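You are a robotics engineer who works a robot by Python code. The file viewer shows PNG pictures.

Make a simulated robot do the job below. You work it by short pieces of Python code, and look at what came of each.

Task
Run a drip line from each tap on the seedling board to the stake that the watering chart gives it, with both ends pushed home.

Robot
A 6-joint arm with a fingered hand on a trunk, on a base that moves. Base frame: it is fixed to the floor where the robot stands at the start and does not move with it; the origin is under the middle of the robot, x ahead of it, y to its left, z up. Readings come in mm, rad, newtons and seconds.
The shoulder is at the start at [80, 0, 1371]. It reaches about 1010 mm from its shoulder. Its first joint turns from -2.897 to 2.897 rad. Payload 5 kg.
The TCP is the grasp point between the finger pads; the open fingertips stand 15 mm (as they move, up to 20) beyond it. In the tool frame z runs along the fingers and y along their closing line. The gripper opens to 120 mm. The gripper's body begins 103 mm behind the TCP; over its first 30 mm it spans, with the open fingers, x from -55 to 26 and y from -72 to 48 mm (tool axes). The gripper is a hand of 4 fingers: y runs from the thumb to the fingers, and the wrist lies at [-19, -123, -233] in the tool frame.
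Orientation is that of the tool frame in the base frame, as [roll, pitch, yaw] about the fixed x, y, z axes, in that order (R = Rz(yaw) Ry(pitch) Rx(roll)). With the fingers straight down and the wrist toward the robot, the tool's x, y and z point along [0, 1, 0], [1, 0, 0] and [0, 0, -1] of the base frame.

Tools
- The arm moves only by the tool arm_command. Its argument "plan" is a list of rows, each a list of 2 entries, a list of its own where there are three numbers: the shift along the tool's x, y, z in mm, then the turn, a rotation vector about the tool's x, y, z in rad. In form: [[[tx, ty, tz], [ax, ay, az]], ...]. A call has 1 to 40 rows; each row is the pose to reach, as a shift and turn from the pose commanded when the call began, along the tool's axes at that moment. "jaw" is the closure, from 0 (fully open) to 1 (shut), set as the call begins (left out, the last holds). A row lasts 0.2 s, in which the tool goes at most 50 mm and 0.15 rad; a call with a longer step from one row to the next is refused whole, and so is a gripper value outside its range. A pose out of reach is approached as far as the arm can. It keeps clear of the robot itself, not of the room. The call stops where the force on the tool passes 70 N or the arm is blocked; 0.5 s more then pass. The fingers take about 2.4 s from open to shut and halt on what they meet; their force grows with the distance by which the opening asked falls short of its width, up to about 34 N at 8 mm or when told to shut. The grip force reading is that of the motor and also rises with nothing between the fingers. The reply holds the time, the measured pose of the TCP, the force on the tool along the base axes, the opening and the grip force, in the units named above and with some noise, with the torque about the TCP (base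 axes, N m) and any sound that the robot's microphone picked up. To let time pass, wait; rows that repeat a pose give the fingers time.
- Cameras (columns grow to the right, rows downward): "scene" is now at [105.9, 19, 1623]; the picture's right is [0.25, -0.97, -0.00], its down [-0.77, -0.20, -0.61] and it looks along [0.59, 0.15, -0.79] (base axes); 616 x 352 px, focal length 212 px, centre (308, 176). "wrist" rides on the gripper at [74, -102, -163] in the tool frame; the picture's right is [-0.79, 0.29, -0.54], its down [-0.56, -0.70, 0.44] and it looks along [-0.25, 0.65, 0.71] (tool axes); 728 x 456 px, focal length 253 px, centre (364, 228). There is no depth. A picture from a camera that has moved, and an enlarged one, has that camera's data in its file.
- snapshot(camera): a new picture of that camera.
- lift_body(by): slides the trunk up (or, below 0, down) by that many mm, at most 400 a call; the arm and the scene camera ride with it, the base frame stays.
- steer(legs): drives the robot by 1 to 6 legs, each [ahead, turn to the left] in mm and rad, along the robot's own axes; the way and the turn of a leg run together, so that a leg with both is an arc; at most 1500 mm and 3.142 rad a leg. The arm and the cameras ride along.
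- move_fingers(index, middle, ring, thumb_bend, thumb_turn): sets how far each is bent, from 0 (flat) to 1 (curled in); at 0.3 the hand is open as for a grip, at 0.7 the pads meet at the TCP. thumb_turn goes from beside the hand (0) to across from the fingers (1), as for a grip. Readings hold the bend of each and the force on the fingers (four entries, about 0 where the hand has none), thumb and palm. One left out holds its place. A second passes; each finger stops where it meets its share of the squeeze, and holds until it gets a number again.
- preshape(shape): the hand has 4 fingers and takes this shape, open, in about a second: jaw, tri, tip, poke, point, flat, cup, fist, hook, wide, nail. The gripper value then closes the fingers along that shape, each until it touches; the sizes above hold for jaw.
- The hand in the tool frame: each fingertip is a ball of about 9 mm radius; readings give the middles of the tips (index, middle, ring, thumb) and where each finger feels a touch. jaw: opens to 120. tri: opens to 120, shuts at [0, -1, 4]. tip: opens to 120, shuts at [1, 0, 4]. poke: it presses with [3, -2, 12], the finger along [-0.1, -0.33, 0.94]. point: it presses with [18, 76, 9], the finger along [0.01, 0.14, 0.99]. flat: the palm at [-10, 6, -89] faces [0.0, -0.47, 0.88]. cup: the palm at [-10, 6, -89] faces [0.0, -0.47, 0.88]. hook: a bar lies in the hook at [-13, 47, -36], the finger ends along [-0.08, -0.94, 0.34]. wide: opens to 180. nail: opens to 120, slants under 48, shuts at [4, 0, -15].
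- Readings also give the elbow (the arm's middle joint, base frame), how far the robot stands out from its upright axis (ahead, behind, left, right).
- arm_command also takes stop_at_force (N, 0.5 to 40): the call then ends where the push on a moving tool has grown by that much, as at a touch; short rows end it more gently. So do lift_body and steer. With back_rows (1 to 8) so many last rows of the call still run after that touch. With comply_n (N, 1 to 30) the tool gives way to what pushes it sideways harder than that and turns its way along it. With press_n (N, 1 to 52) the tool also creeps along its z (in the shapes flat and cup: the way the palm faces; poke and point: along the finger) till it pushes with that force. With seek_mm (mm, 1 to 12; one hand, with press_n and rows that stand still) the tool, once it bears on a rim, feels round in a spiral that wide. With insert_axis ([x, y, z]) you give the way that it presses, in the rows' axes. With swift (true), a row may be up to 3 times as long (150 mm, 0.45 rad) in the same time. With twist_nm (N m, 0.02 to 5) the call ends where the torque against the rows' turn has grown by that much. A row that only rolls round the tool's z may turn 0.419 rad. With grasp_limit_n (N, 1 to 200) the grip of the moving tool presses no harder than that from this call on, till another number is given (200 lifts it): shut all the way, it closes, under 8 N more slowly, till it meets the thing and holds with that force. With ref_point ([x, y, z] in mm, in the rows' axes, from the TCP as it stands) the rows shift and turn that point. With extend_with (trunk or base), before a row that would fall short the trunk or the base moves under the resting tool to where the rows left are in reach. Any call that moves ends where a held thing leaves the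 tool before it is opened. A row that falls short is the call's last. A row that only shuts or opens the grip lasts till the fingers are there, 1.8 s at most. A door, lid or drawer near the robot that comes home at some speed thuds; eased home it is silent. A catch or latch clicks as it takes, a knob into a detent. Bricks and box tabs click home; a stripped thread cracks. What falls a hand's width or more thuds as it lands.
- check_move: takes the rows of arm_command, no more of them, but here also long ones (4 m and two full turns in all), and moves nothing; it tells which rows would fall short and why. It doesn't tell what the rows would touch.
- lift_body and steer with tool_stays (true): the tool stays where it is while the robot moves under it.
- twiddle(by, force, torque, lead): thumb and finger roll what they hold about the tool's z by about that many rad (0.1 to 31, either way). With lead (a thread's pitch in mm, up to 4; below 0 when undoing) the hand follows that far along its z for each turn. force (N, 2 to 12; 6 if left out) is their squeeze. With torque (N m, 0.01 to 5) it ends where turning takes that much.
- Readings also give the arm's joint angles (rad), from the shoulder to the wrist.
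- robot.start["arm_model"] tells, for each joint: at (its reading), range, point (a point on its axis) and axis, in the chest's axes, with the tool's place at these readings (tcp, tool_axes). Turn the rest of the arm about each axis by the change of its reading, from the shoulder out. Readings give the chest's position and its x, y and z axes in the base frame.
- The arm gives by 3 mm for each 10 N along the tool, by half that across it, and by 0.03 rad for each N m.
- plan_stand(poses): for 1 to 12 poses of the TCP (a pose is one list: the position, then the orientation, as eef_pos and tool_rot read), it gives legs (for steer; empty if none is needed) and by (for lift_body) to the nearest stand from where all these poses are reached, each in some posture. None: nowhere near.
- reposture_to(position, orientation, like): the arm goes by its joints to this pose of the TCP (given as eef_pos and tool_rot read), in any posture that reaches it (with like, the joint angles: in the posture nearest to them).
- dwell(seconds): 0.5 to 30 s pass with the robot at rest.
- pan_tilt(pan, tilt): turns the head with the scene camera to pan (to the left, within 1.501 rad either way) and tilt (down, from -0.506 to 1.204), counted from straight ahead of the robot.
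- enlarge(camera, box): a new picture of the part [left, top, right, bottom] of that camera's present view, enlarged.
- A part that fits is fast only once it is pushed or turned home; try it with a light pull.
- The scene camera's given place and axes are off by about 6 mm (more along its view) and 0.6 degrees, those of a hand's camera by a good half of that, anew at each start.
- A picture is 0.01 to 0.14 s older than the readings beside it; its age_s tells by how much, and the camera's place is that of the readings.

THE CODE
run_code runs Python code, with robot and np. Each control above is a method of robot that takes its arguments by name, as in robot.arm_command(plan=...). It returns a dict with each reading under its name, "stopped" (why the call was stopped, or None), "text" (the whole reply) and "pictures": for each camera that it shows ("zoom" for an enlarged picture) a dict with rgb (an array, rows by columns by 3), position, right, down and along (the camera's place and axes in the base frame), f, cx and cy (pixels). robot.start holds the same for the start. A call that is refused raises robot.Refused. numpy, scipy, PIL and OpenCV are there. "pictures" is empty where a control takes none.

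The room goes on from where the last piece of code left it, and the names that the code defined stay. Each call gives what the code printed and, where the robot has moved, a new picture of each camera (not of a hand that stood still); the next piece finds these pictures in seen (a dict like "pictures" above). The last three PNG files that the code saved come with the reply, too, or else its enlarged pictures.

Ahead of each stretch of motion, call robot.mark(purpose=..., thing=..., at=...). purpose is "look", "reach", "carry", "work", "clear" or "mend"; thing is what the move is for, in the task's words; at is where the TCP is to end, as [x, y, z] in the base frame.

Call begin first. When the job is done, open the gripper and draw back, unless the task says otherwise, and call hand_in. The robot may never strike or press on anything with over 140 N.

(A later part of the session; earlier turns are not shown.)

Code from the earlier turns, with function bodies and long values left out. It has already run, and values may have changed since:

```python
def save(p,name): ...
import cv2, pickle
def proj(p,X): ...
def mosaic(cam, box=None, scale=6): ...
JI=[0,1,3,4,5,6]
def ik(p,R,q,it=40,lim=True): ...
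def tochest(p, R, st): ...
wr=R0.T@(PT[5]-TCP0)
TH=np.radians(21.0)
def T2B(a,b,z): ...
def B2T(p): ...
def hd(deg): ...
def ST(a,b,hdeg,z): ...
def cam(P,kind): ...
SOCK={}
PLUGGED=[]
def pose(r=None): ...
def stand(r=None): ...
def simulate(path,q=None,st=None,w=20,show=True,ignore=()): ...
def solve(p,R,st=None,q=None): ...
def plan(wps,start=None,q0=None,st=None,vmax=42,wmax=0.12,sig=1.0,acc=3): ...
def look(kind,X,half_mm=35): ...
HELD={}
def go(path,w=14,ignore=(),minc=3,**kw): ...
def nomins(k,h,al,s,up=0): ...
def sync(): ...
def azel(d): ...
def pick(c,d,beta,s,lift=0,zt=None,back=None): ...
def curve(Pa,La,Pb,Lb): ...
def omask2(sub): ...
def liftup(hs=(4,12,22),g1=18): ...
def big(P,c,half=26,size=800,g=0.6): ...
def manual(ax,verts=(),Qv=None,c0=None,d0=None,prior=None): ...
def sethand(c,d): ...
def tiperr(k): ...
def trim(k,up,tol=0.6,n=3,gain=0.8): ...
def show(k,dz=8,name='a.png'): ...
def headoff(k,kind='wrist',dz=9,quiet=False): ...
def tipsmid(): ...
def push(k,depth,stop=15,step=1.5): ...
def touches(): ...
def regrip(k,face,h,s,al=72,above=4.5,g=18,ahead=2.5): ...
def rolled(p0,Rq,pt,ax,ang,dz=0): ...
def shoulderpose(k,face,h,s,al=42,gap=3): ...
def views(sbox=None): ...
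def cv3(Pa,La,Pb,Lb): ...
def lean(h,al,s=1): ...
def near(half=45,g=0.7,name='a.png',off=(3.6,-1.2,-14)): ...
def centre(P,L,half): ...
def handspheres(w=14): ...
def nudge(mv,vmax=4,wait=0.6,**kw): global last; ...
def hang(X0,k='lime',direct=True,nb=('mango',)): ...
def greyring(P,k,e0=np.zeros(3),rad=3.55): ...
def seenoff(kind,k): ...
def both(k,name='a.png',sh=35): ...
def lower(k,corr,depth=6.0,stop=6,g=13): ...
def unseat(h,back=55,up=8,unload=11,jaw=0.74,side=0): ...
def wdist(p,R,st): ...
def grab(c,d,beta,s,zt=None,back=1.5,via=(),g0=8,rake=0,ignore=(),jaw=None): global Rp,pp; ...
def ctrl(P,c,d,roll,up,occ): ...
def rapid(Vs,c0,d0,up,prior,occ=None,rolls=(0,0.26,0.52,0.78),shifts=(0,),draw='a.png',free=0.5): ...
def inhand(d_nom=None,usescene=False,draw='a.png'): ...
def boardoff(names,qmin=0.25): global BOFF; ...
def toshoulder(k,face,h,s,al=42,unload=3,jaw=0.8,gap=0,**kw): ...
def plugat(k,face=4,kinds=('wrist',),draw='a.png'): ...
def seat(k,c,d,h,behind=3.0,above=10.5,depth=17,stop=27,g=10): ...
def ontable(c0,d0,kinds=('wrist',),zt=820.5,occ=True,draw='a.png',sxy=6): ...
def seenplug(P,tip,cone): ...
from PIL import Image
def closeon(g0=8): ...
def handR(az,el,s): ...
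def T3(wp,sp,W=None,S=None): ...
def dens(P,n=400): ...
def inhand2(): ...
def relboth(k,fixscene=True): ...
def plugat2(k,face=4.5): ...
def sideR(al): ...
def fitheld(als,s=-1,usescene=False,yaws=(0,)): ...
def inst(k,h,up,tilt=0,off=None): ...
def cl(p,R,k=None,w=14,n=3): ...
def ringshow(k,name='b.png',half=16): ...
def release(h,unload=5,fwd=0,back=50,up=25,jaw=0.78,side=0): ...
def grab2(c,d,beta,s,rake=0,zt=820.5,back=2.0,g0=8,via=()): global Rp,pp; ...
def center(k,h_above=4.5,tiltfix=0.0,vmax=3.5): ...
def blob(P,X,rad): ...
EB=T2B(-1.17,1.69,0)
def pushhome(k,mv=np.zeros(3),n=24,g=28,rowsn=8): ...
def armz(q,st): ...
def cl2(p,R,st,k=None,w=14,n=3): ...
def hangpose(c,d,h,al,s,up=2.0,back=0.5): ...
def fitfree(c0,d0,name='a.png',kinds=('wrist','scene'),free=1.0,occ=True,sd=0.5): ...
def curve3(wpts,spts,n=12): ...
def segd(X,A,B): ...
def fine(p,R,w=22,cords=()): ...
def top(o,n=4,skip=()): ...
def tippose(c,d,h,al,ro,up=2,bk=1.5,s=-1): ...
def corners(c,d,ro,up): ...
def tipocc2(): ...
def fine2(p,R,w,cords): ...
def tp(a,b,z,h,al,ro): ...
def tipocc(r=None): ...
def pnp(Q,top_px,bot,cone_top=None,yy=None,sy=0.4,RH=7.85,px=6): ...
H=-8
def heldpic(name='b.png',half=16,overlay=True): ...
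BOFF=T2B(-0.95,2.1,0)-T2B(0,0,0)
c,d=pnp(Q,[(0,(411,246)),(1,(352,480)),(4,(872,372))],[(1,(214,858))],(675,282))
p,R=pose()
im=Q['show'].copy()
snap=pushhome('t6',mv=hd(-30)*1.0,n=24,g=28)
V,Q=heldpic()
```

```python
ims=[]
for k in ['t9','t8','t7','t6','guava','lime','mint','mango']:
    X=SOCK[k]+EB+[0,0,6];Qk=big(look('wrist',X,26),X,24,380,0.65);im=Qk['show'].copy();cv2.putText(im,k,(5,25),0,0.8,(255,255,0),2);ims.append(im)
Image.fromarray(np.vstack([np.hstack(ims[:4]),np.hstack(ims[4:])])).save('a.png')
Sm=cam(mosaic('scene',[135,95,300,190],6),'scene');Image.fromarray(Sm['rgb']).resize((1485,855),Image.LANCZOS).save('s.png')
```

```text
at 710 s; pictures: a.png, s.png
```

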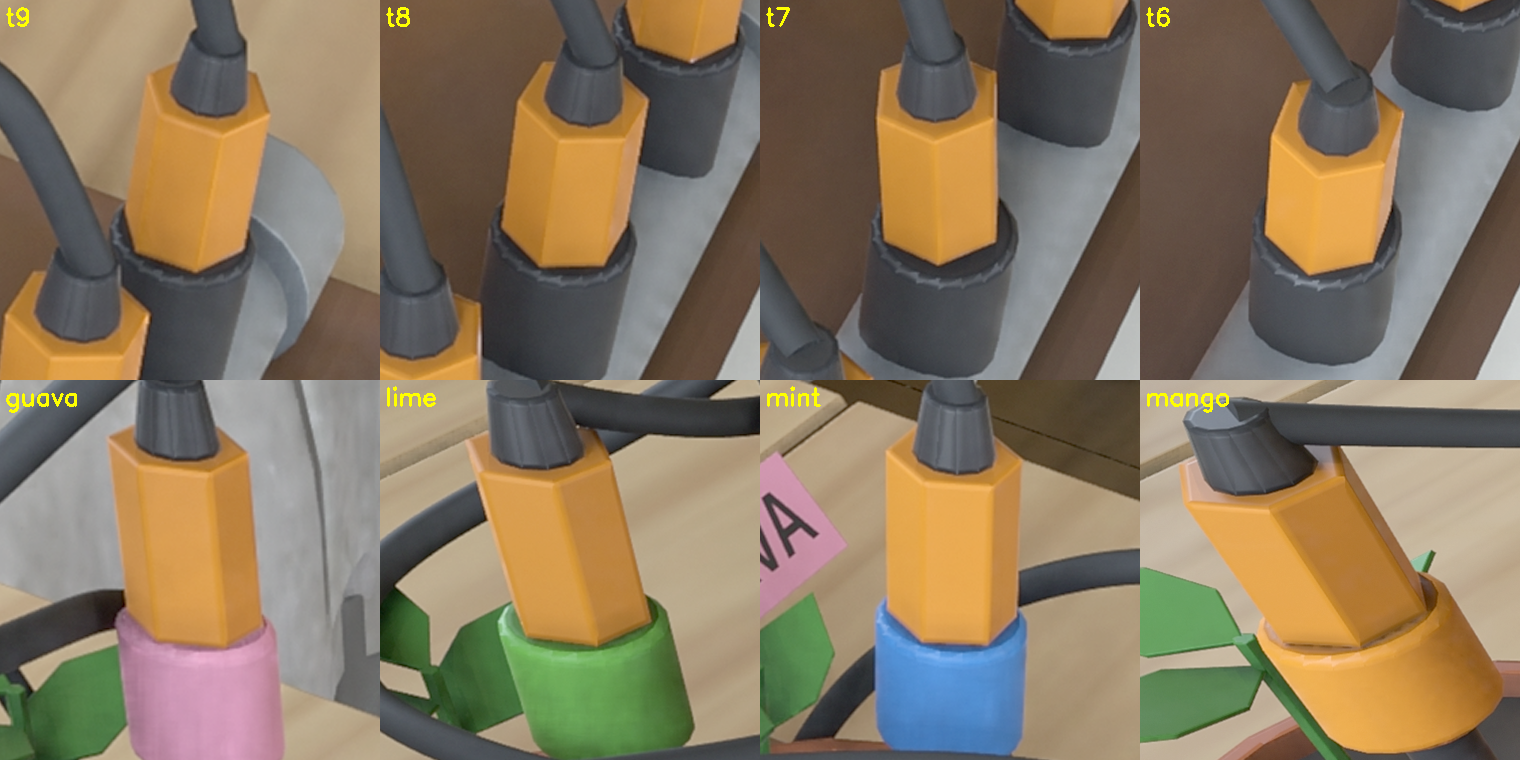

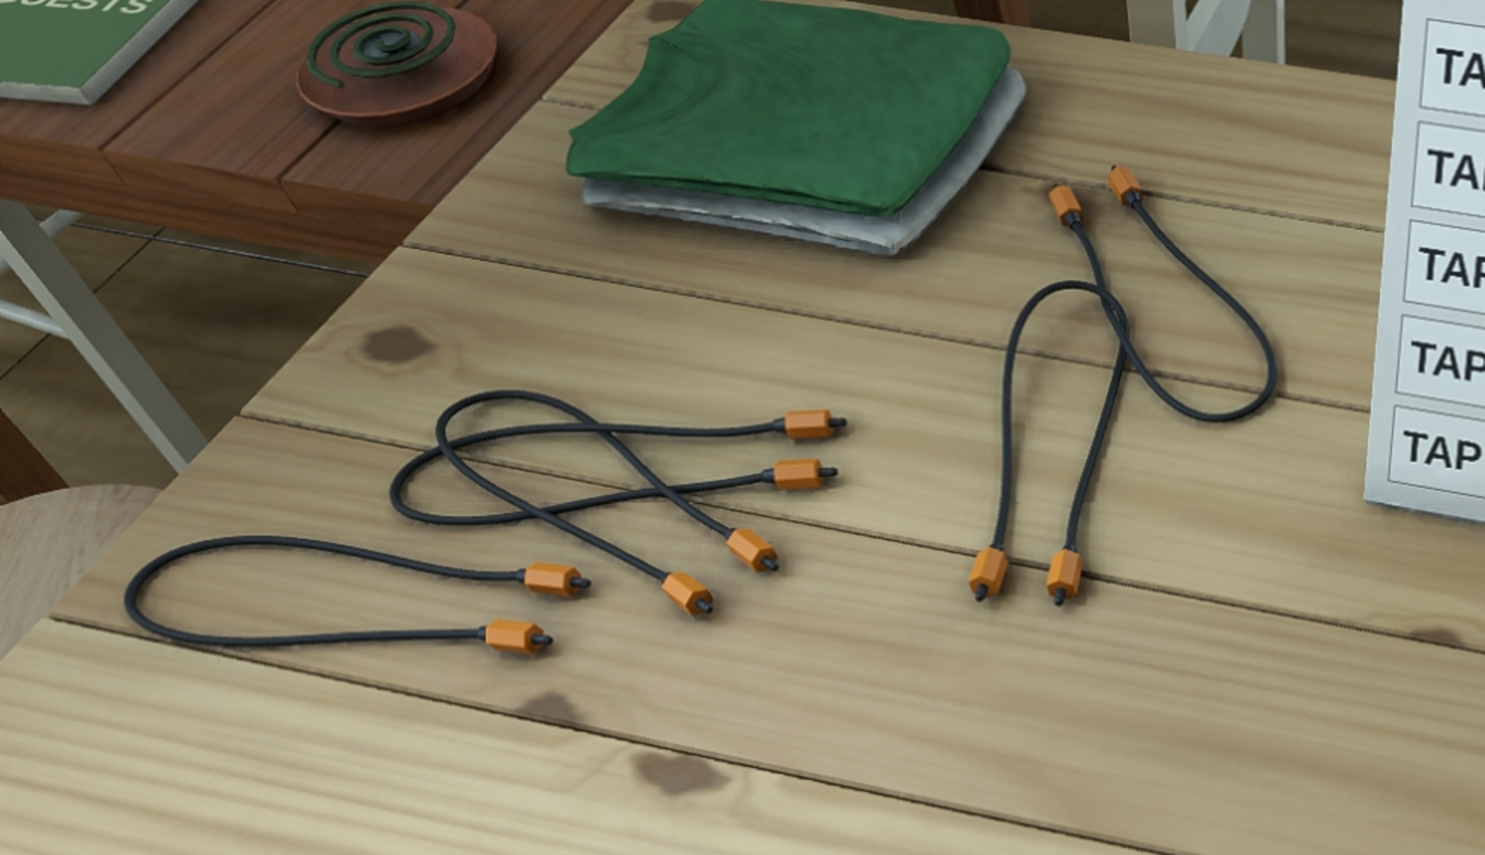

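```python
f=1/1.5
px={'U1':((553,641),(478,633)),'U2':((591,583),(516,576)),'V1':((713,610),(662,573)),'V2':((778,567),(725,532)),'W1':((838,472),(762,476)),'W2':((847,422),(774,427)),'S1':((979,599),(998,541)),'S2':((1059,604),(1071,544)),'X1':((1056,182),(1078,226)),'X2':((1113,165),(1137,206))}
PL={}
for k,(t,cn) in px.items():
    c,d=seenplug(Sm,np.array(t)*f,np.array(cn)*f);PL[k]=(c,d);print(k,B2T(c).round(),azel(d)[0])
SHAPE='nail'
def needposes():
    P={}
    for k in ('U1','V1','W1'): P[k]=pick(*PL[k],22,-1)
    P['S1']=pick(*PL['S1'],22,-1);P['S2+']=pick(*PL['S2'],15,1)
    for az in (60,120): P['free%d'%az]=pick(T2B(650,-280,827),hd(az),13,1)
    for k in ('t5','t3','t1'): P[k]=nomins(k,-40,75,-1)
    for k,h in (('pepper',-30),('cacao',-32),('ginger',-10),('coffee',-32),('papaya',-30)):
        P[k]=nomins(k,h,78,1);P[k+'_sh']=shoulderpose(k,0,h,1,al=42)
    return P
NP=needposes()
def qmargin(q): return min(q[1]+0.28,2.0-abs(q[5]),3.0-abs(q[6]),2.56-q[3],2.7-abs(q[4]))
for a0 in (70,120):
  for b0 in (-300,-220,-140):
    for z0 in (1250,1318):
        st=ST(a0,b0,0,z0);bad=[]
        for k,(p,R) in NP.items():
            q=solve(p,R,st)
            if q is None: bad.append((k,'wd%d'%wdist(p,R,st)))
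            elif qmargin(q)<0.0 or abs(q[5])<0.3: bad.append((k,np.round(q[[1,3,4,5,6]],2).tolist()))
        print(a0,b0,z0,bad)
```

```text
U1 [674. 247. 828.] -83.6
U2 [714. 250. 828.] -82.9
V1 [724. 177. 828.] -113.2
V2 [759. 159. 828.] -112.0
W1 [816. 161. 828.] -71.8
W2 [853. 174. 828.] -70.4
S1 [776.  31. 828.] -169.5
S2 [783. -10. 828.] -165.5
X1 [1071.  112.  828.] 39.3
X2 [1097.   83.  828.] 40.7
70 -300 1250 [('V1', 'wd787'), ('S1', 'wd841'), ('S2+', 'wd791')]
70 -300 1318 [('U1', 'wd764'), ('V1', 'wd808'), ('W1', 'wd764'), ('S1', 'wd861'), ('S2+', 'wd812')]
70 -220 1250 [('S1', 'wd799'), ('S2+', 'wd776')]
70 -220 1318 [('V1', 'wd752'), ('S1', 'wd820'), ('S2+', 'wd798')]
70 -140 1250 [('S1', 'wd763'), ('S2+', 'wd770')]
70 -140 1318 [('S1', 'wd785'), ('S2+', 'wd791')]
120 -300 1250 [('V1', 'wd758'), ('S1', 'wd802'), ('ginger_sh', [0.61, 1.76, 1.19, -2.06, -1.85])]
120 -300 1318 [('V1', 'wd779'), ('S1', 'wd823'), ('S2+', 'wd767'), ('papaya', [-0.29, 2.3, 1.01, -0.98, -2.34])]
120 -220 1250 [('S1', 'wd758'), ('ginger_sh', [0.75, 1.48, 1.16, -2.05, -2.03])]
120 -220 1318 [('S1', 'wd780'), ('S2+', 'wd752')]
120 -140 1250 [('S1', [0.92, 0.78, -0.67, -2.16, 1.5]), ('ginger_sh', [0.92, 1.11, 1.09, -2.02, -2.24])]
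120 -140 1318 []
at 710 s; pictures: none, as the robot has not moved
```

```python
pp,Rp=pick(*PL['U1'],22,-1)
robot.mark(purpose='reach',thing='drip line for tap 5',at=pp.round().tolist())
h0=np.degrees(stand()[2]-TH)
last=robot.steer(legs=[[0,np.radians(86-h0)],[290,0],[25,np.radians(-86)]]);sync()
print(last['stopped'],B2T(np.r_[stand()[:2],0]),np.degrees(stand()[2]-TH),B2T(pose()[0]))
Sm=cam(mosaic('scene',[170,90,400,230],6),'scene');save(Sm,'s.png')
```

```text
None [ 121.69 -134.76    0.  ] -0.6169661705630399 [ 558.2  -309.27  947.53]
at 721 s; pictures: scene, wrist, s.png
```

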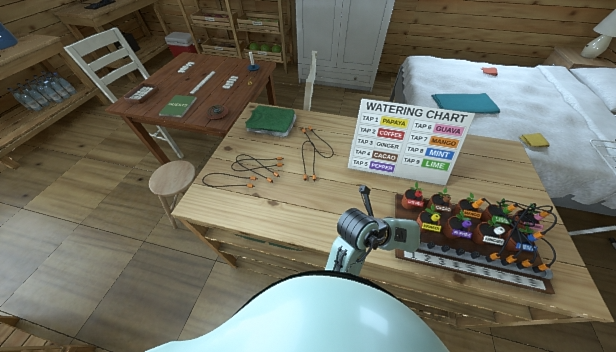

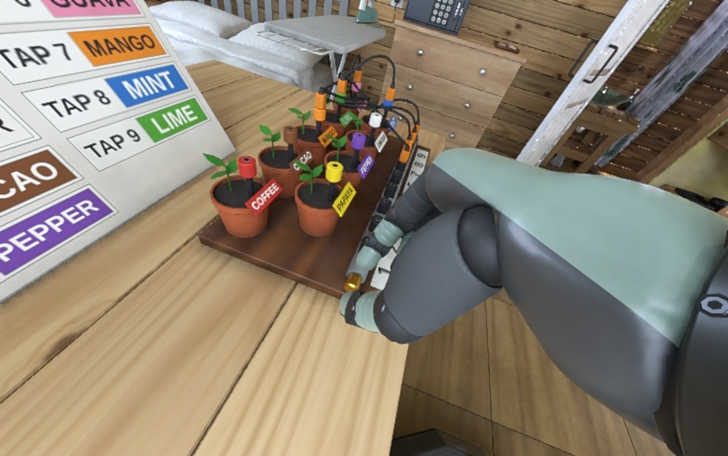

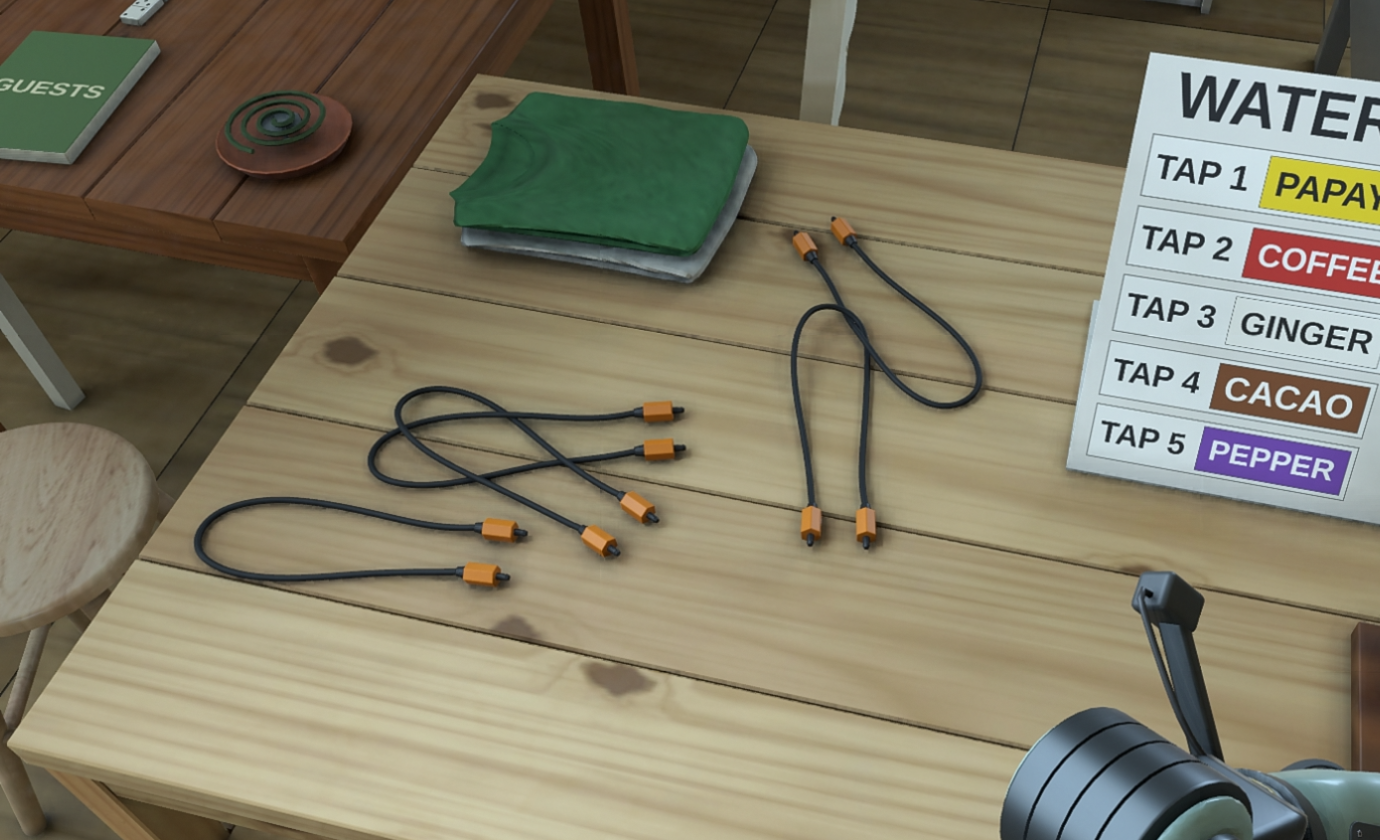

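```python
px={'U1':((510,578),(456,571)),'U2':((527,535),(475,527)),'V1':((618,556),(580,527)),'V2':((657,521),(618,493)),'W1':((686,449),(636,451)),'W2':((684,410),(635,413)),'S1':((810,546),(812,502)),'S2':((867,548),(864,503))}
for k,(t,cn) in px.items():
    c,d=seenplug(Sm,t,cn);PL[k]=(c,d);print(k,B2T(c).round(),azel(d)[0])
last=robot.preshape(shape='nail');sync();SHAPE='nail'
ph,Rh=pick(*PL['U1'],22,-1,lift=28)
path=plan([(T2B(600,-100,985),None),(T2B(660,200,935),None),(ph,Rh,'j')],vmax=44,wmax=0.13,sig=1.2)
go(path+[path[-1]],w=60,jaw=0.80)
cP,dP=ontable(*PL['U1'])
```

```text
U1 [675. 247. 828.] -85.0
U2 [715. 249. 828.] -86.8
V1 [723. 176. 828.] -116.8
V2 [759. 159. 828.] -116.2
W1 [816. 160. 828.] -73.3
W2 [854. 174. 828.] -71.6
S1 [775.  30. 828.] -167.7
S2 [783.  -9. 828.] -164.1
rows 19 ikerr 29.3 margin 0.00 dq 0.16 min|j6| 1.65 wd 607 qend [-0.92  0.48  1.48 -0.74 -1.65  0.54] [('table', (28, 18)), ('pipe', (101, 0)), ('t1', (104, 0)), ('pot papaya', (109, 0))]
NOT RUN would fall short: row 2, 3, 4, 5, 6, 7, 8 (row 2: joint 3 at its end (1 is at the shoulder); short by 20.0 mm and 0.07 rad; another posture of the arm reaches the last pose; with extend_with the robot looks for a place from which the rows are in reach)
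Traceback (most recent call last):
  File "code348", line 7, in <module>
    go(path+[path[-1]],w=60,jaw=0.80)
    ~~^^^^^^^^^^^^^^^^^^^^^^^^^^^^^^^
  File "code33", line 6, in go
    print('NOT RUN',txt.split('\n')[0]);raise RuntimeError('path')
                                        ^^^^^^^^^^^^^^^^^^^^^^^^^^
RuntimeError: path
at 722 s; pictures: scene, wrist
```

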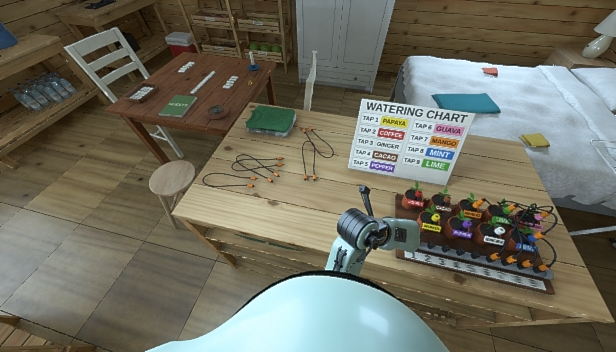

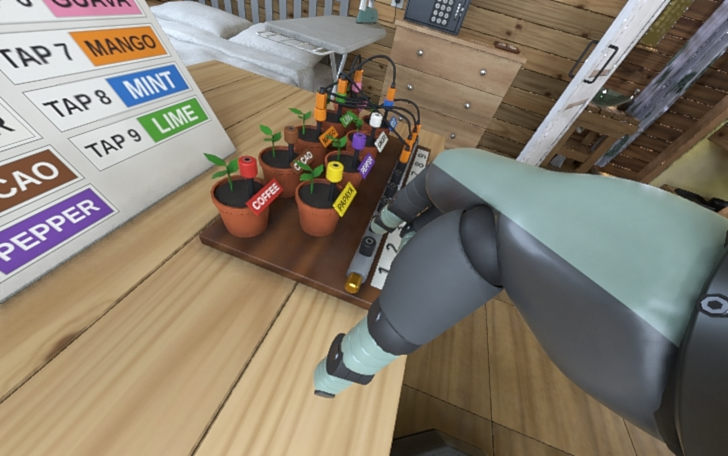

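```python
path=plan([(T2B(640,-200,945),None),(T2B(690,0,935),None),(T2B(685,200,910),None),(ph,Rh,'j')],vmax=44,wmax=0.13,sig=1.2)
go(path+[path[-1]],w=60,jaw=0.80)
cP,dP=ontable(*PL['U1'])
```

```text
rows 18 ikerr 0.0 margin 0.03 dq 0.14 min|j6| 1.65 wd 607 qend [-0.92  0.48  1.48 -0.74 -1.65  0.54] [('table', (28, 17)), ('pipe', (99, 0)), ('t1', (101, 0)), ('pot papaya', (105, 0))]
t 725.6 T [674.17 238.55 846.76] F [0.2, 0.3, 0.0] Tq [0.0, 0.02, 0.01] w 24.3 gf 0.1 ff [0.0, 0.0, 0.1, 0.1, 0.0, 0.1] tips [4.0, 20.8, -14.4] [3.3, -21.3, -17.1] q [-0.916, 0.478, 0.0, 1.48, -0.733, -1.653, 0.536] stop: None
   > joints allow a turn about the tool's z of: [1.222, -2.443]
   miss [-3.38 -1.05 -0.29] [ 0.29  0.14 -0.08]
plug [673.84 247.03 828.38] [-87.    3.5] score 0.78 [0. 0.]
at 726 s; pictures: scene, wrist, a.png
```

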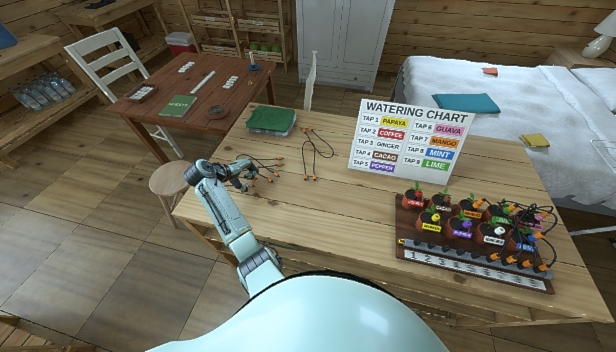

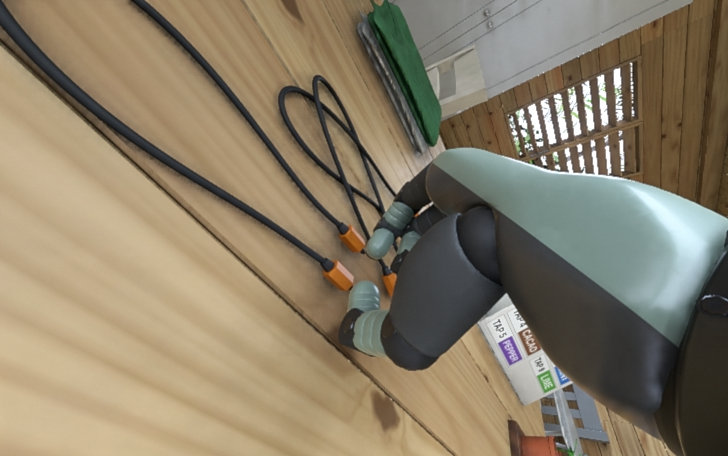

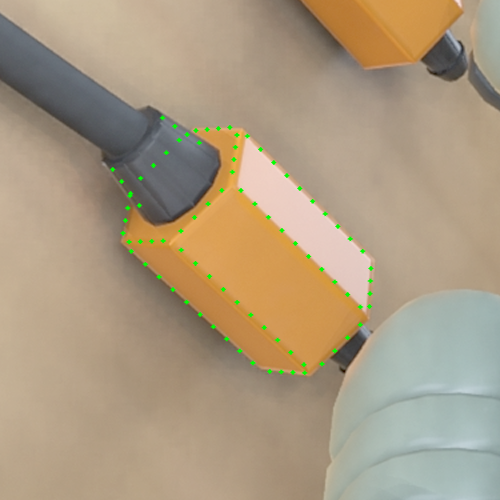

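```python
ok=grab2(cP,dP,22,-1,rake=17)
if ok:
    robot.mark(purpose='carry',thing='drip line end to tap 5',at=(SOCK['t5']+[0,0,25]).round().tolist())
    liftup(g1=22);touches();fitheld([68,80])
```

```text
rows 7 ikerr 0.0 margin 0.35 dq 0.03 min|j6| 1.64 wd 616 qend [-0.95  0.44  1.45 -0.75 -1.65  0.62] [('shirt', (251, 2)), ('board', (401, 6)), ('chart', (409, 3)), ('pipe', (415, 0))]
down: off [ 2.35  0.24 -2.57] F [-0.2, 0.3, 1.2] [1.0, 0.0, 0.0, 0.0, 1.5, 0.1] ['mean force: [0.07, 0.15, 0.96]', 'touch: [[9.1, 16.7, -5.6], -, -, [10.4, -16.1, -8.4]]']
gap 29.2 [5.2, 0.1, 0.0, 0.0, 3.6, 0.0] ['touch: [[6.7, 6.1, -14.0], -, -, [2.4, -7.8, -17.1]]']
t 730.9 T [660.66 238.98 837.02] F [-0.7, 0.6, 0.1] Tq [-0.04, 0.02, 0.0] w 9.9 gf 9.6 ff [7.2, 0.0, 0.0, 0.1, 7.0, 0.0] tips [4.5, 12.9, -15.5] [2.4, -15.2, -17.5] q [-0.942, 0.464, 0.0, 1.471, -0.754, -1.681, 0.592] stop: None
   > touch: [[4.7, 5.2, -15.5], -, -, [2.7, -8.5, -16.2]]
   > joints allow a turn about the tool's z of: [1.222, -2.618]
   miss [ 1.37 -0.02 -1.6 ] [-0.04  0.02  0.02]
   touch offsets [ 0.2 -7.7  0. ] [0.3 6.7 1.3]
[np.float64(0.78), np.float64(0.78)] held c [  2.51  -0.09 -13.98] rel. tips [-0.94  1.06  2.52] alpha -72.9 yaw -2.2 roll 21 score 0.78 off [0. 0.] tip [-16.59  -0.85  -8.09]
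at 731 s; pictures: scene, wrist, a.png
```

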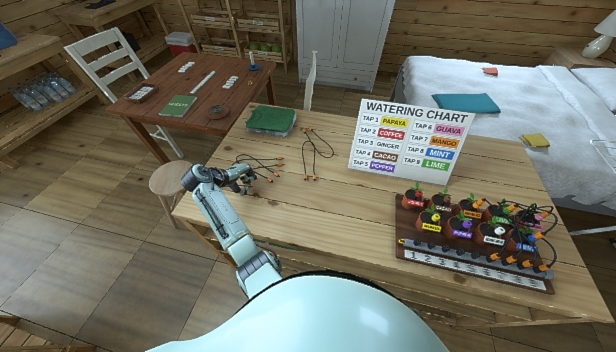

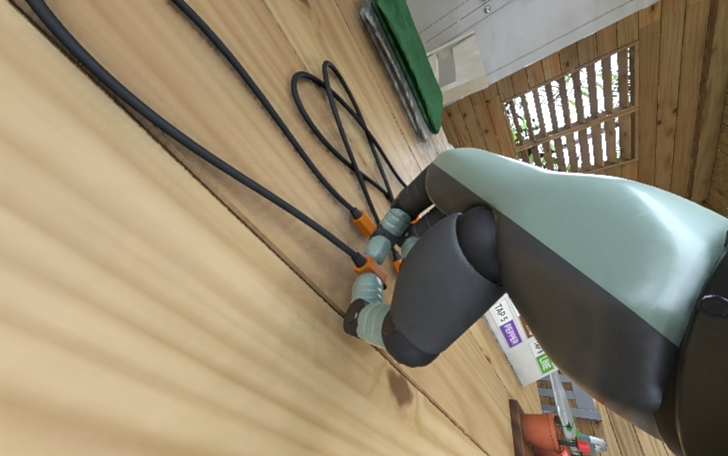

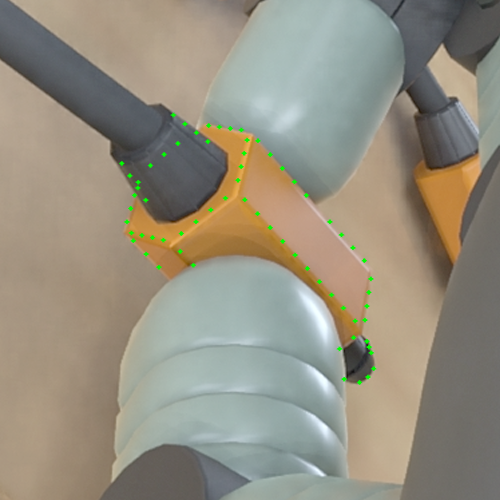

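```python
BOFF=EB.copy()
for H_ in (-32,-38,-44):
    p,R=inst('t5',H_,0,0);print(H_,cl2(p,R,stand(),'t5',w=14))
H=-38
pe,Re=inst('t5',H,9+22,0)
def preview(path,anchor=None,step=2):
    q=np.array(last['joint angles'])
    for p,R in path[::step]+[path[-1]]:
        q,_=ik(*tochest(p,R,stand()),q);S=handspheres(14);X=p+S[:,:3]@R.T
        print(B2T(p).round(),'wrist',B2T(p+R@wr).round(),'low',round((X[:,2]-S[:,3]).min()),'' if anchor is None else 'chord %d'%np.linalg.norm(p+R@(HELD['c']-19*HELD['d'])-anchor),'barb',np.round(azel(R@HELD['d'])),q[JI])
path=plan([(T2B(645,170,930),None),(T2B(625,-40,1030),None),(T2B(660,-330,1040),None),(T2B(615,-520,1010),None),(pe,Re,'j')],vmax=40,wmax=0.11,sig=1.3)
simulate(path,w=14);preview(path)
```

```text
-32 (array([ 0.76, -0.09,  1.84, -0.87, -0.6 ,  2.23]), [('t4', 1.6), ('t3', 10.0), ('pipe', 12.5)])
-38 (array([ 0.69, -0.07,  1.82, -1.02, -0.74,  2.39]), [('t4', 3.0), ('pipe', 10.0), ('t3', 10.0)])
-44 (array([ 0.63, -0.03,  1.78, -1.13, -0.88,  2.5 ]), [('t4', 4.2), ('pipe', 7.2), ('t3', 9.5)])
rows 29 ikerr 9.6 margin 0.00 dq 0.13 min|j6| 0.79 wd 595 qend [ 0.69 -0.06  1.9  -0.95 -0.79  2.28] [('pot pepper', (18, 28)), ('t4', (21, 28)), ('pepper', (23, 26)), ('t6', (23, 28))]
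[660. 235. 842.] wrist [ 522.  295. 1059.] low 844  barb [-91.   3.] [-0.94  0.44  1.53 -0.76 -1.68  0.6 ]
[655. 215. 870.] wrist [ 496.  250. 1078.] low 871  barb [-93.  -5.] [-0.93  0.33  1.75 -0.76 -1.65  0.66]
[649. 184. 907.] wrist [ 466.  196. 1097.] low 904  barb [-95. -15.] [-0.91  0.21  1.98 -0.77 -1.6   0.75]
[642. 138. 942.] wrist [ 438.  136. 1110.] low 936  barb [-98. -25.] [-0.86  0.09  2.19 -0.79 -1.55  0.85]
[636.  77. 974.] wrist [ 414.   75. 1117.] low 965  barb [-101.  -35.] [-0.79 -0.03  2.36 -0.8  -1.48  0.98]
[ 630.    9. 1005.] wrist [ 395.   20. 1124.] low 994  barb [-105.  -44.] [-0.69 -0.14  2.5  -0.82 -1.41  1.11]
[ 630.  -63. 1026.] wrist [ 388.  -25. 1124.] low 1014  barb [-111.  -51.] [-0.54 -0.23  2.57 -0.84 -1.33  1.25]
[ 637. -138. 1033.] wrist [ 398.  -63. 1116.] low 1021  barb [-118.  -57.] [-0.36 -0.26  2.57 -0.85 -1.26  1.38]
[ 646. -213. 1036.] wrist [ 418. -100. 1105.] low 1023  barb [-125.  -63.] [-0.17 -0.26  2.53 -0.86 -1.19  1.51]
[ 653. -292. 1037.] wrist [ 443. -141. 1092.] low 1019  barb [-129.  -69.] [ 0.02 -0.22  2.45 -0.87 -1.11  1.65]
[ 648. -370. 1032.] wrist [ 461. -188. 1075.] low 1009  barb [-130.  -75.] [ 0.19 -0.18  2.37 -0.89 -1.04  1.79]
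[ 632. -446. 1021.] wrist [ 471. -240. 1055.] low 994  barb [-128.  -79.] [ 0.36 -0.15  2.27 -0.9  -0.97  1.93]
[ 612. -517.  995.] wrist [ 476. -293. 1027.] low 966  barb [-120.  -84.] [ 0.51 -0.11  2.14 -0.92 -0.89  2.07]
[ 589. -574.  946.] wrist [ 474. -340.  985.] low 916  barb [-117.  -88.] [ 0.64 -0.08  1.98 -0.94 -0.82  2.21]
[ 578. -599.  918.] wrist [ 472. -362.  963.] low 887  barb [-75.  nan] [ 0.69 -0.06  1.9  -0.95 -0.79  2.28]
[ 578. -599.  918.] wrist [ 472. -362.  963.] low 887  barb [-75.  nan] [ 0.69 -0.06  1.9  -0.95 -0.79  2.28]
at 731 s; pictures: none, as the robot has not moved
```

```python
path=plan([(T2B(648,170,915),None),(T2B(650,-40,985),None),(T2B(672,-330,1025),None),(T2B(615,-520,1010),None),(pe,Re,'j')],vmax=40,wmax=0.11,sig=1.3)
go(path+[path[-1]],w=14,grasp_limit_n=32);touches()
fitheld([73,80]);W0,Sm=views([280,130,560,300])
```

```text
rows 29 ikerr 0.0 margin 0.09 dq 0.13 min|j6| 0.79 wd 595 qend [ 0.69 -0.06  1.9  -0.95 -0.79  2.28] [('pot pepper', (18, 27)), ('t4', (21, 28)), ('pepper', (23, 25)), ('t6', (23, 28))]
t 737.1 T [ 582.17 -599.85  921.73] F [-0.3, -0.2, -1.1] Tq [-0.01, 0.0, -0.03] w 7.3 gf 14.3 ff [14.9, 0.0, 0.0, 0.0, 14.7, 0.0] tips [5.0, 11.7, -15.1] [5.8, -16.1, -16.2] q [0.688, -0.058, 0.0, 1.906, -0.934, -0.785, 2.272] stop: None
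   > touch: [[6.5, 6.3, -14.8], -, -, [4.7, -8.0, -16.4]]
   > joints allow a turn about the tool's z of: [1.745, -0.698]
   miss [ 4.23 -0.61  3.94] [-0.02 -0.22  0.25]
   touch offsets [ 1.5 -5.4  0.3] [-1.1  8.1 -0.2]
[np.float64(0.67), np.float64(0.71)] held c [  5.18  -1.62 -14.72] rel. tips [-0.22  0.58  0.93] alpha -72.0 yaw -4.7 roll 28 score 0.67 off [0. 0.] tip [-13.78  -3.28  -8.56]
at 740 s; pictures: scene, wrist, a.png, w.png, s.png
```

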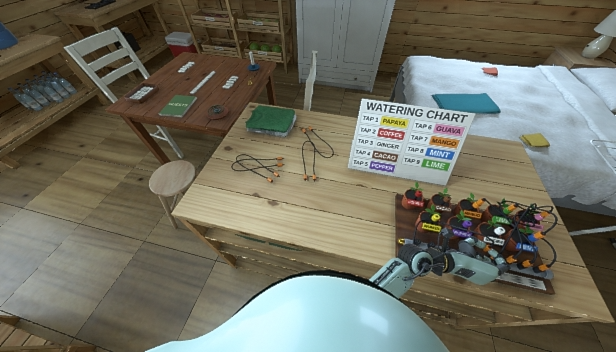

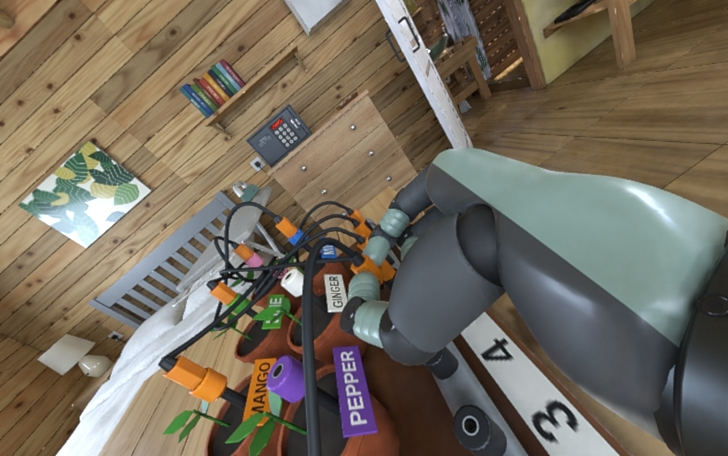

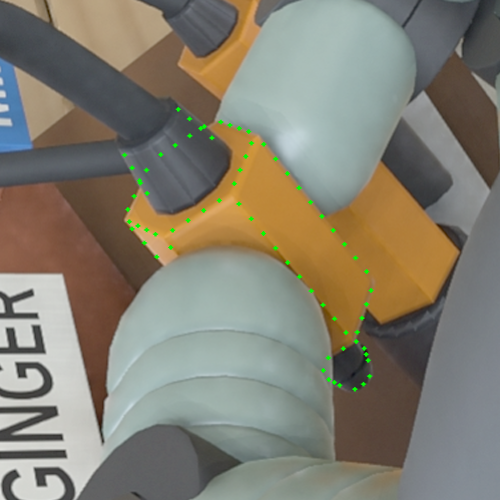

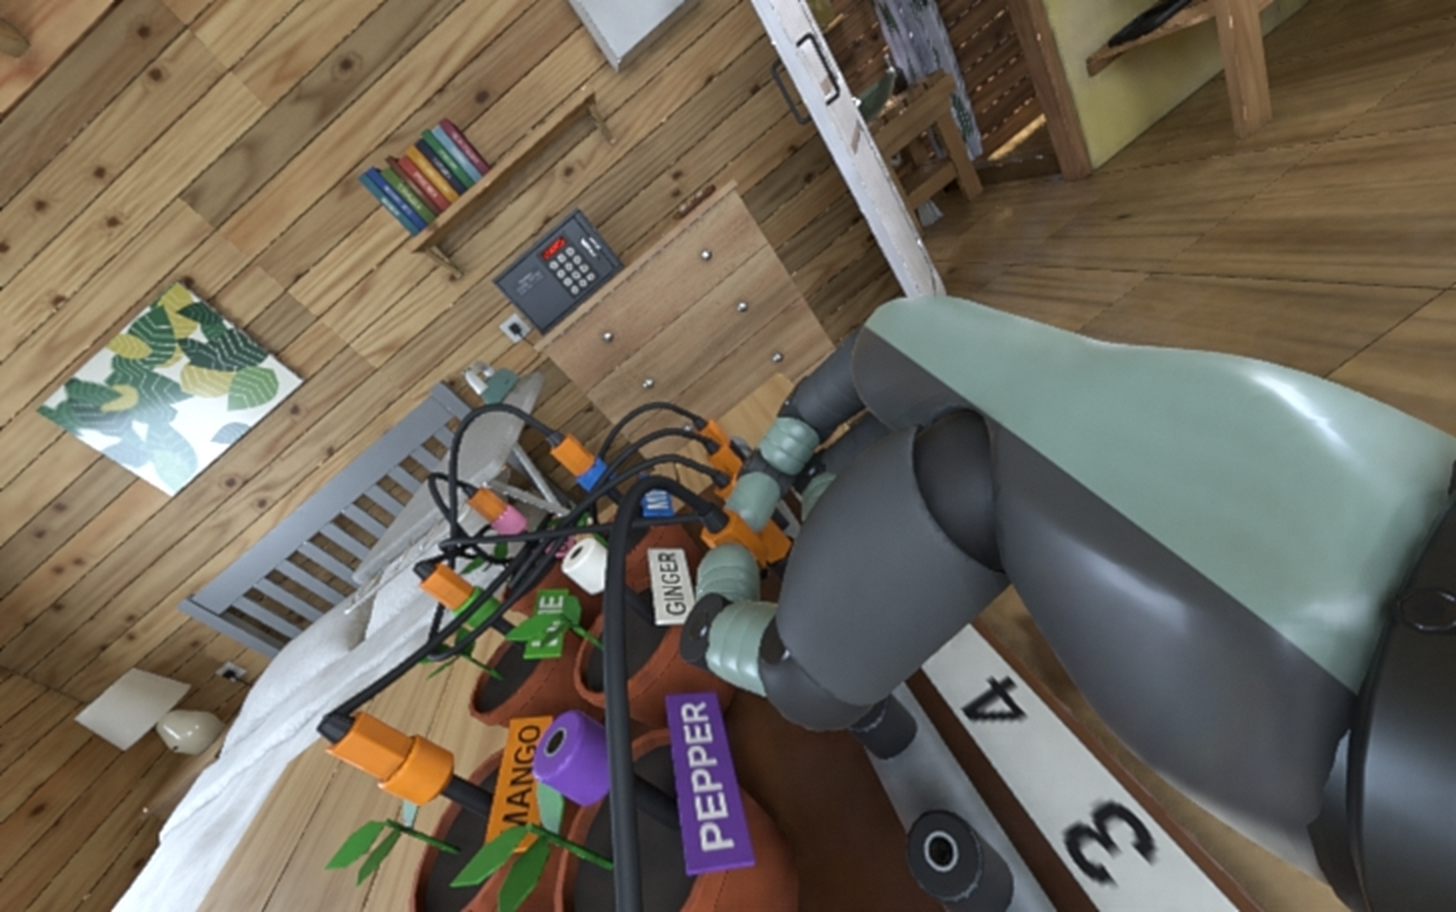

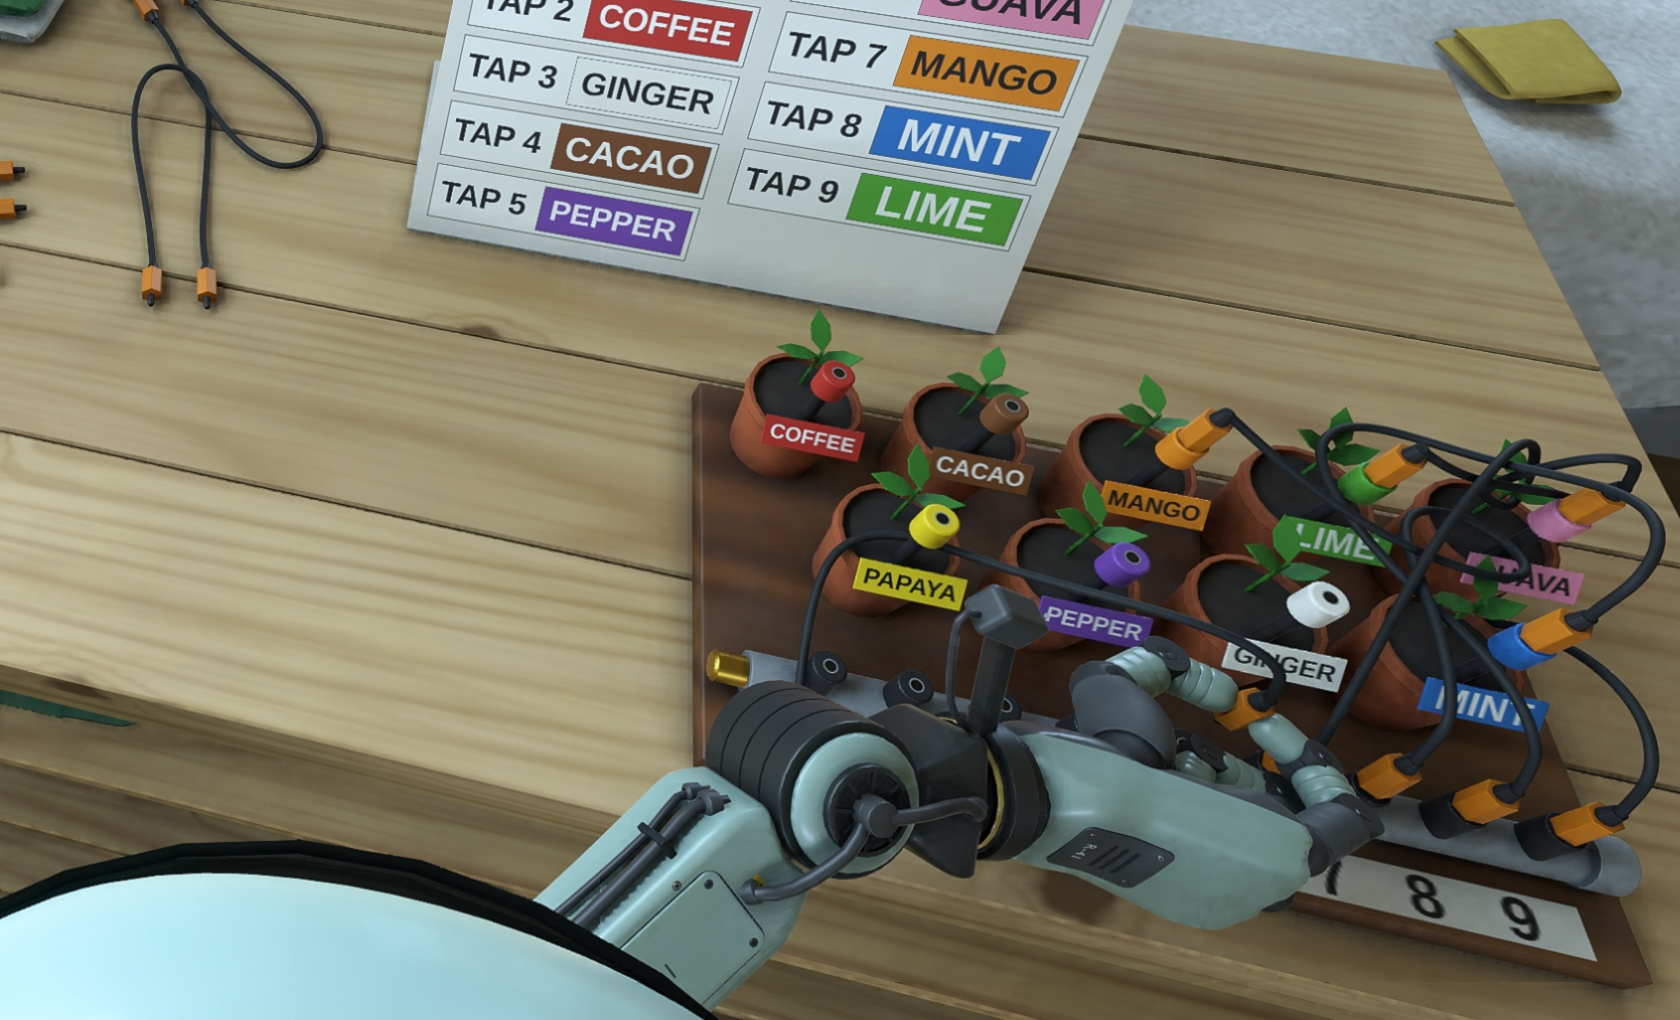

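```python
e3=greyring(look('wrist',SOCK['t3'],25),'t3',EB);print('t3 ring',B2T(e3[0]),e3[1:])
BOFF=(e3[0]+EB)/2
robot.mark(purpose='work',thing='drip line end into tap 5',at=(SOCK['t5']+[0,0,14]).round().tolist())
center('t5',5,1.0,vmax=5)
fitheld([72],yaws=(-4,));e=ringshow('t5');print(B2T(tiperr('t5')),azel(pose()[1]@HELD['d']))
```

```text
t3 ring [0.54 1.18 0.  ] (np.float64(1.0), np.float64(3.251257169312226))
tiperr [-0.79 -0.43  4.59] [-0.7, -0.5, -0.2]
[np.float64(0.73)] held c [  3.4   -0.82 -14.1 ] rel. tips [-0.65  0.23  1.65] alpha -72.5 yaw 1.3 roll 23 score 0.72 off [0. 0.] tip [-15.68  -0.38  -8.09]
ring [-1.48 -0.87  0.  ] 0.78 3.2
[-2.75 -2.77  2.89] (np.float64(-129.9), np.float64(-83.9))
at 742 s; pictures: scene, wrist, a.png, b.png
```

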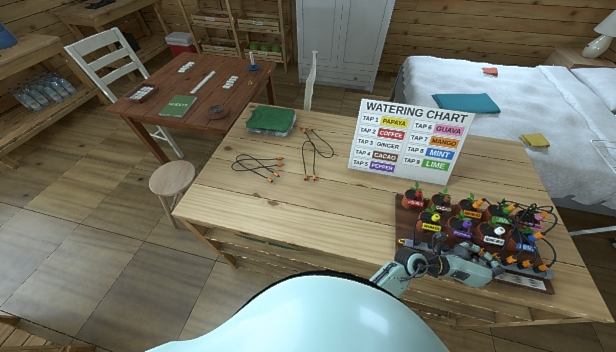

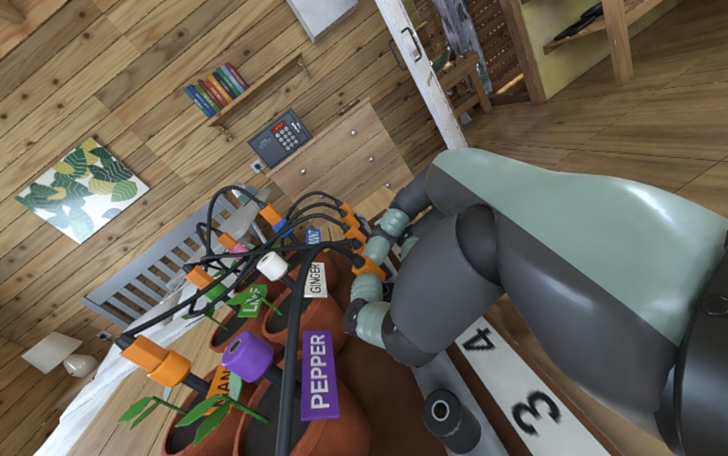

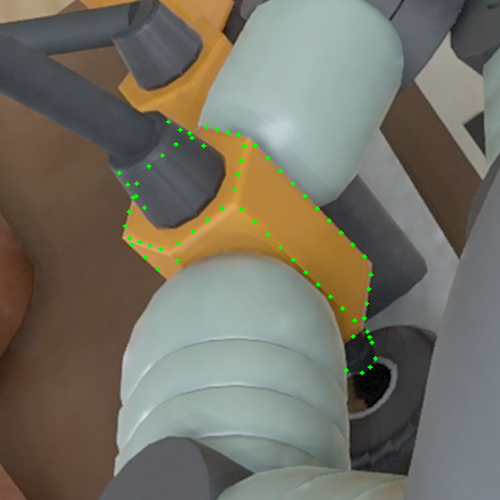

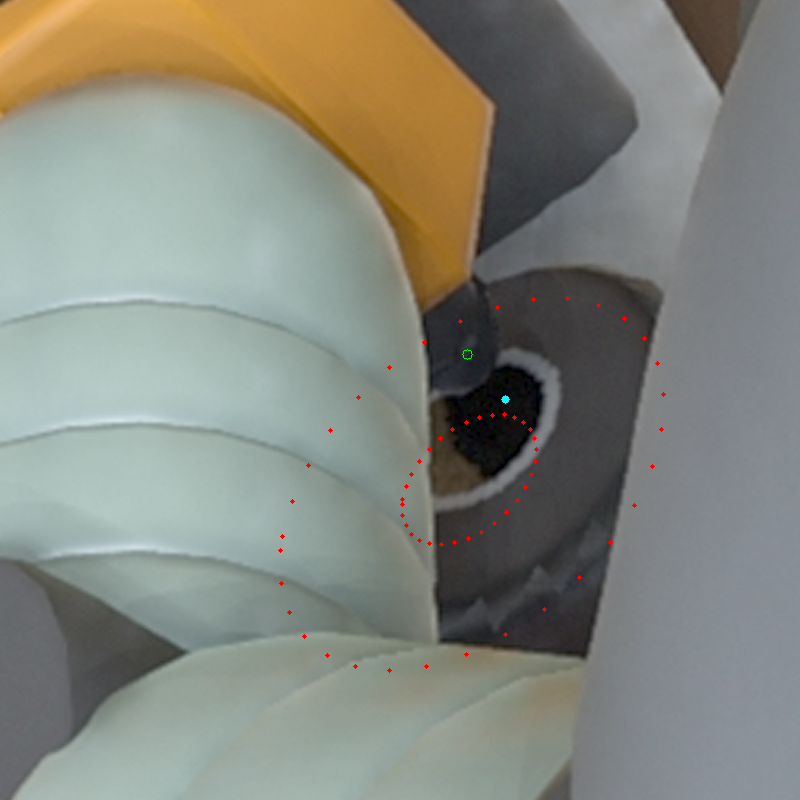

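```python
fitheld([72],usescene=True,yaws=(-4,1));x=relboth('t5');print(azel(pose()[1]@HELD['d']))
Qa,Qb=both('t5','b.png',sh=28)
```

```text
[np.float64(0.65), np.float64(0.72)] held c [  3.57  -1.09 -14.44] rel. tips [-0.48 -0.04  1.31] alpha -72.5 yaw 1.5 roll 23 score 0.72 off [-0.59 -0.76] tip [-15.5   -0.56  -8.42]
  ring [-1.47 -0.87  0.  ] 0.76 3.2
  face-hole [-0.16 -2.65 10.12] tip-hole [-0.79 -3.42  1.18] resid [-0.45 -0.03 -0.21  0.39]
(np.float64(-129.2), np.float64(-83.7))
at 742 s; pictures: a.png, b.png
```

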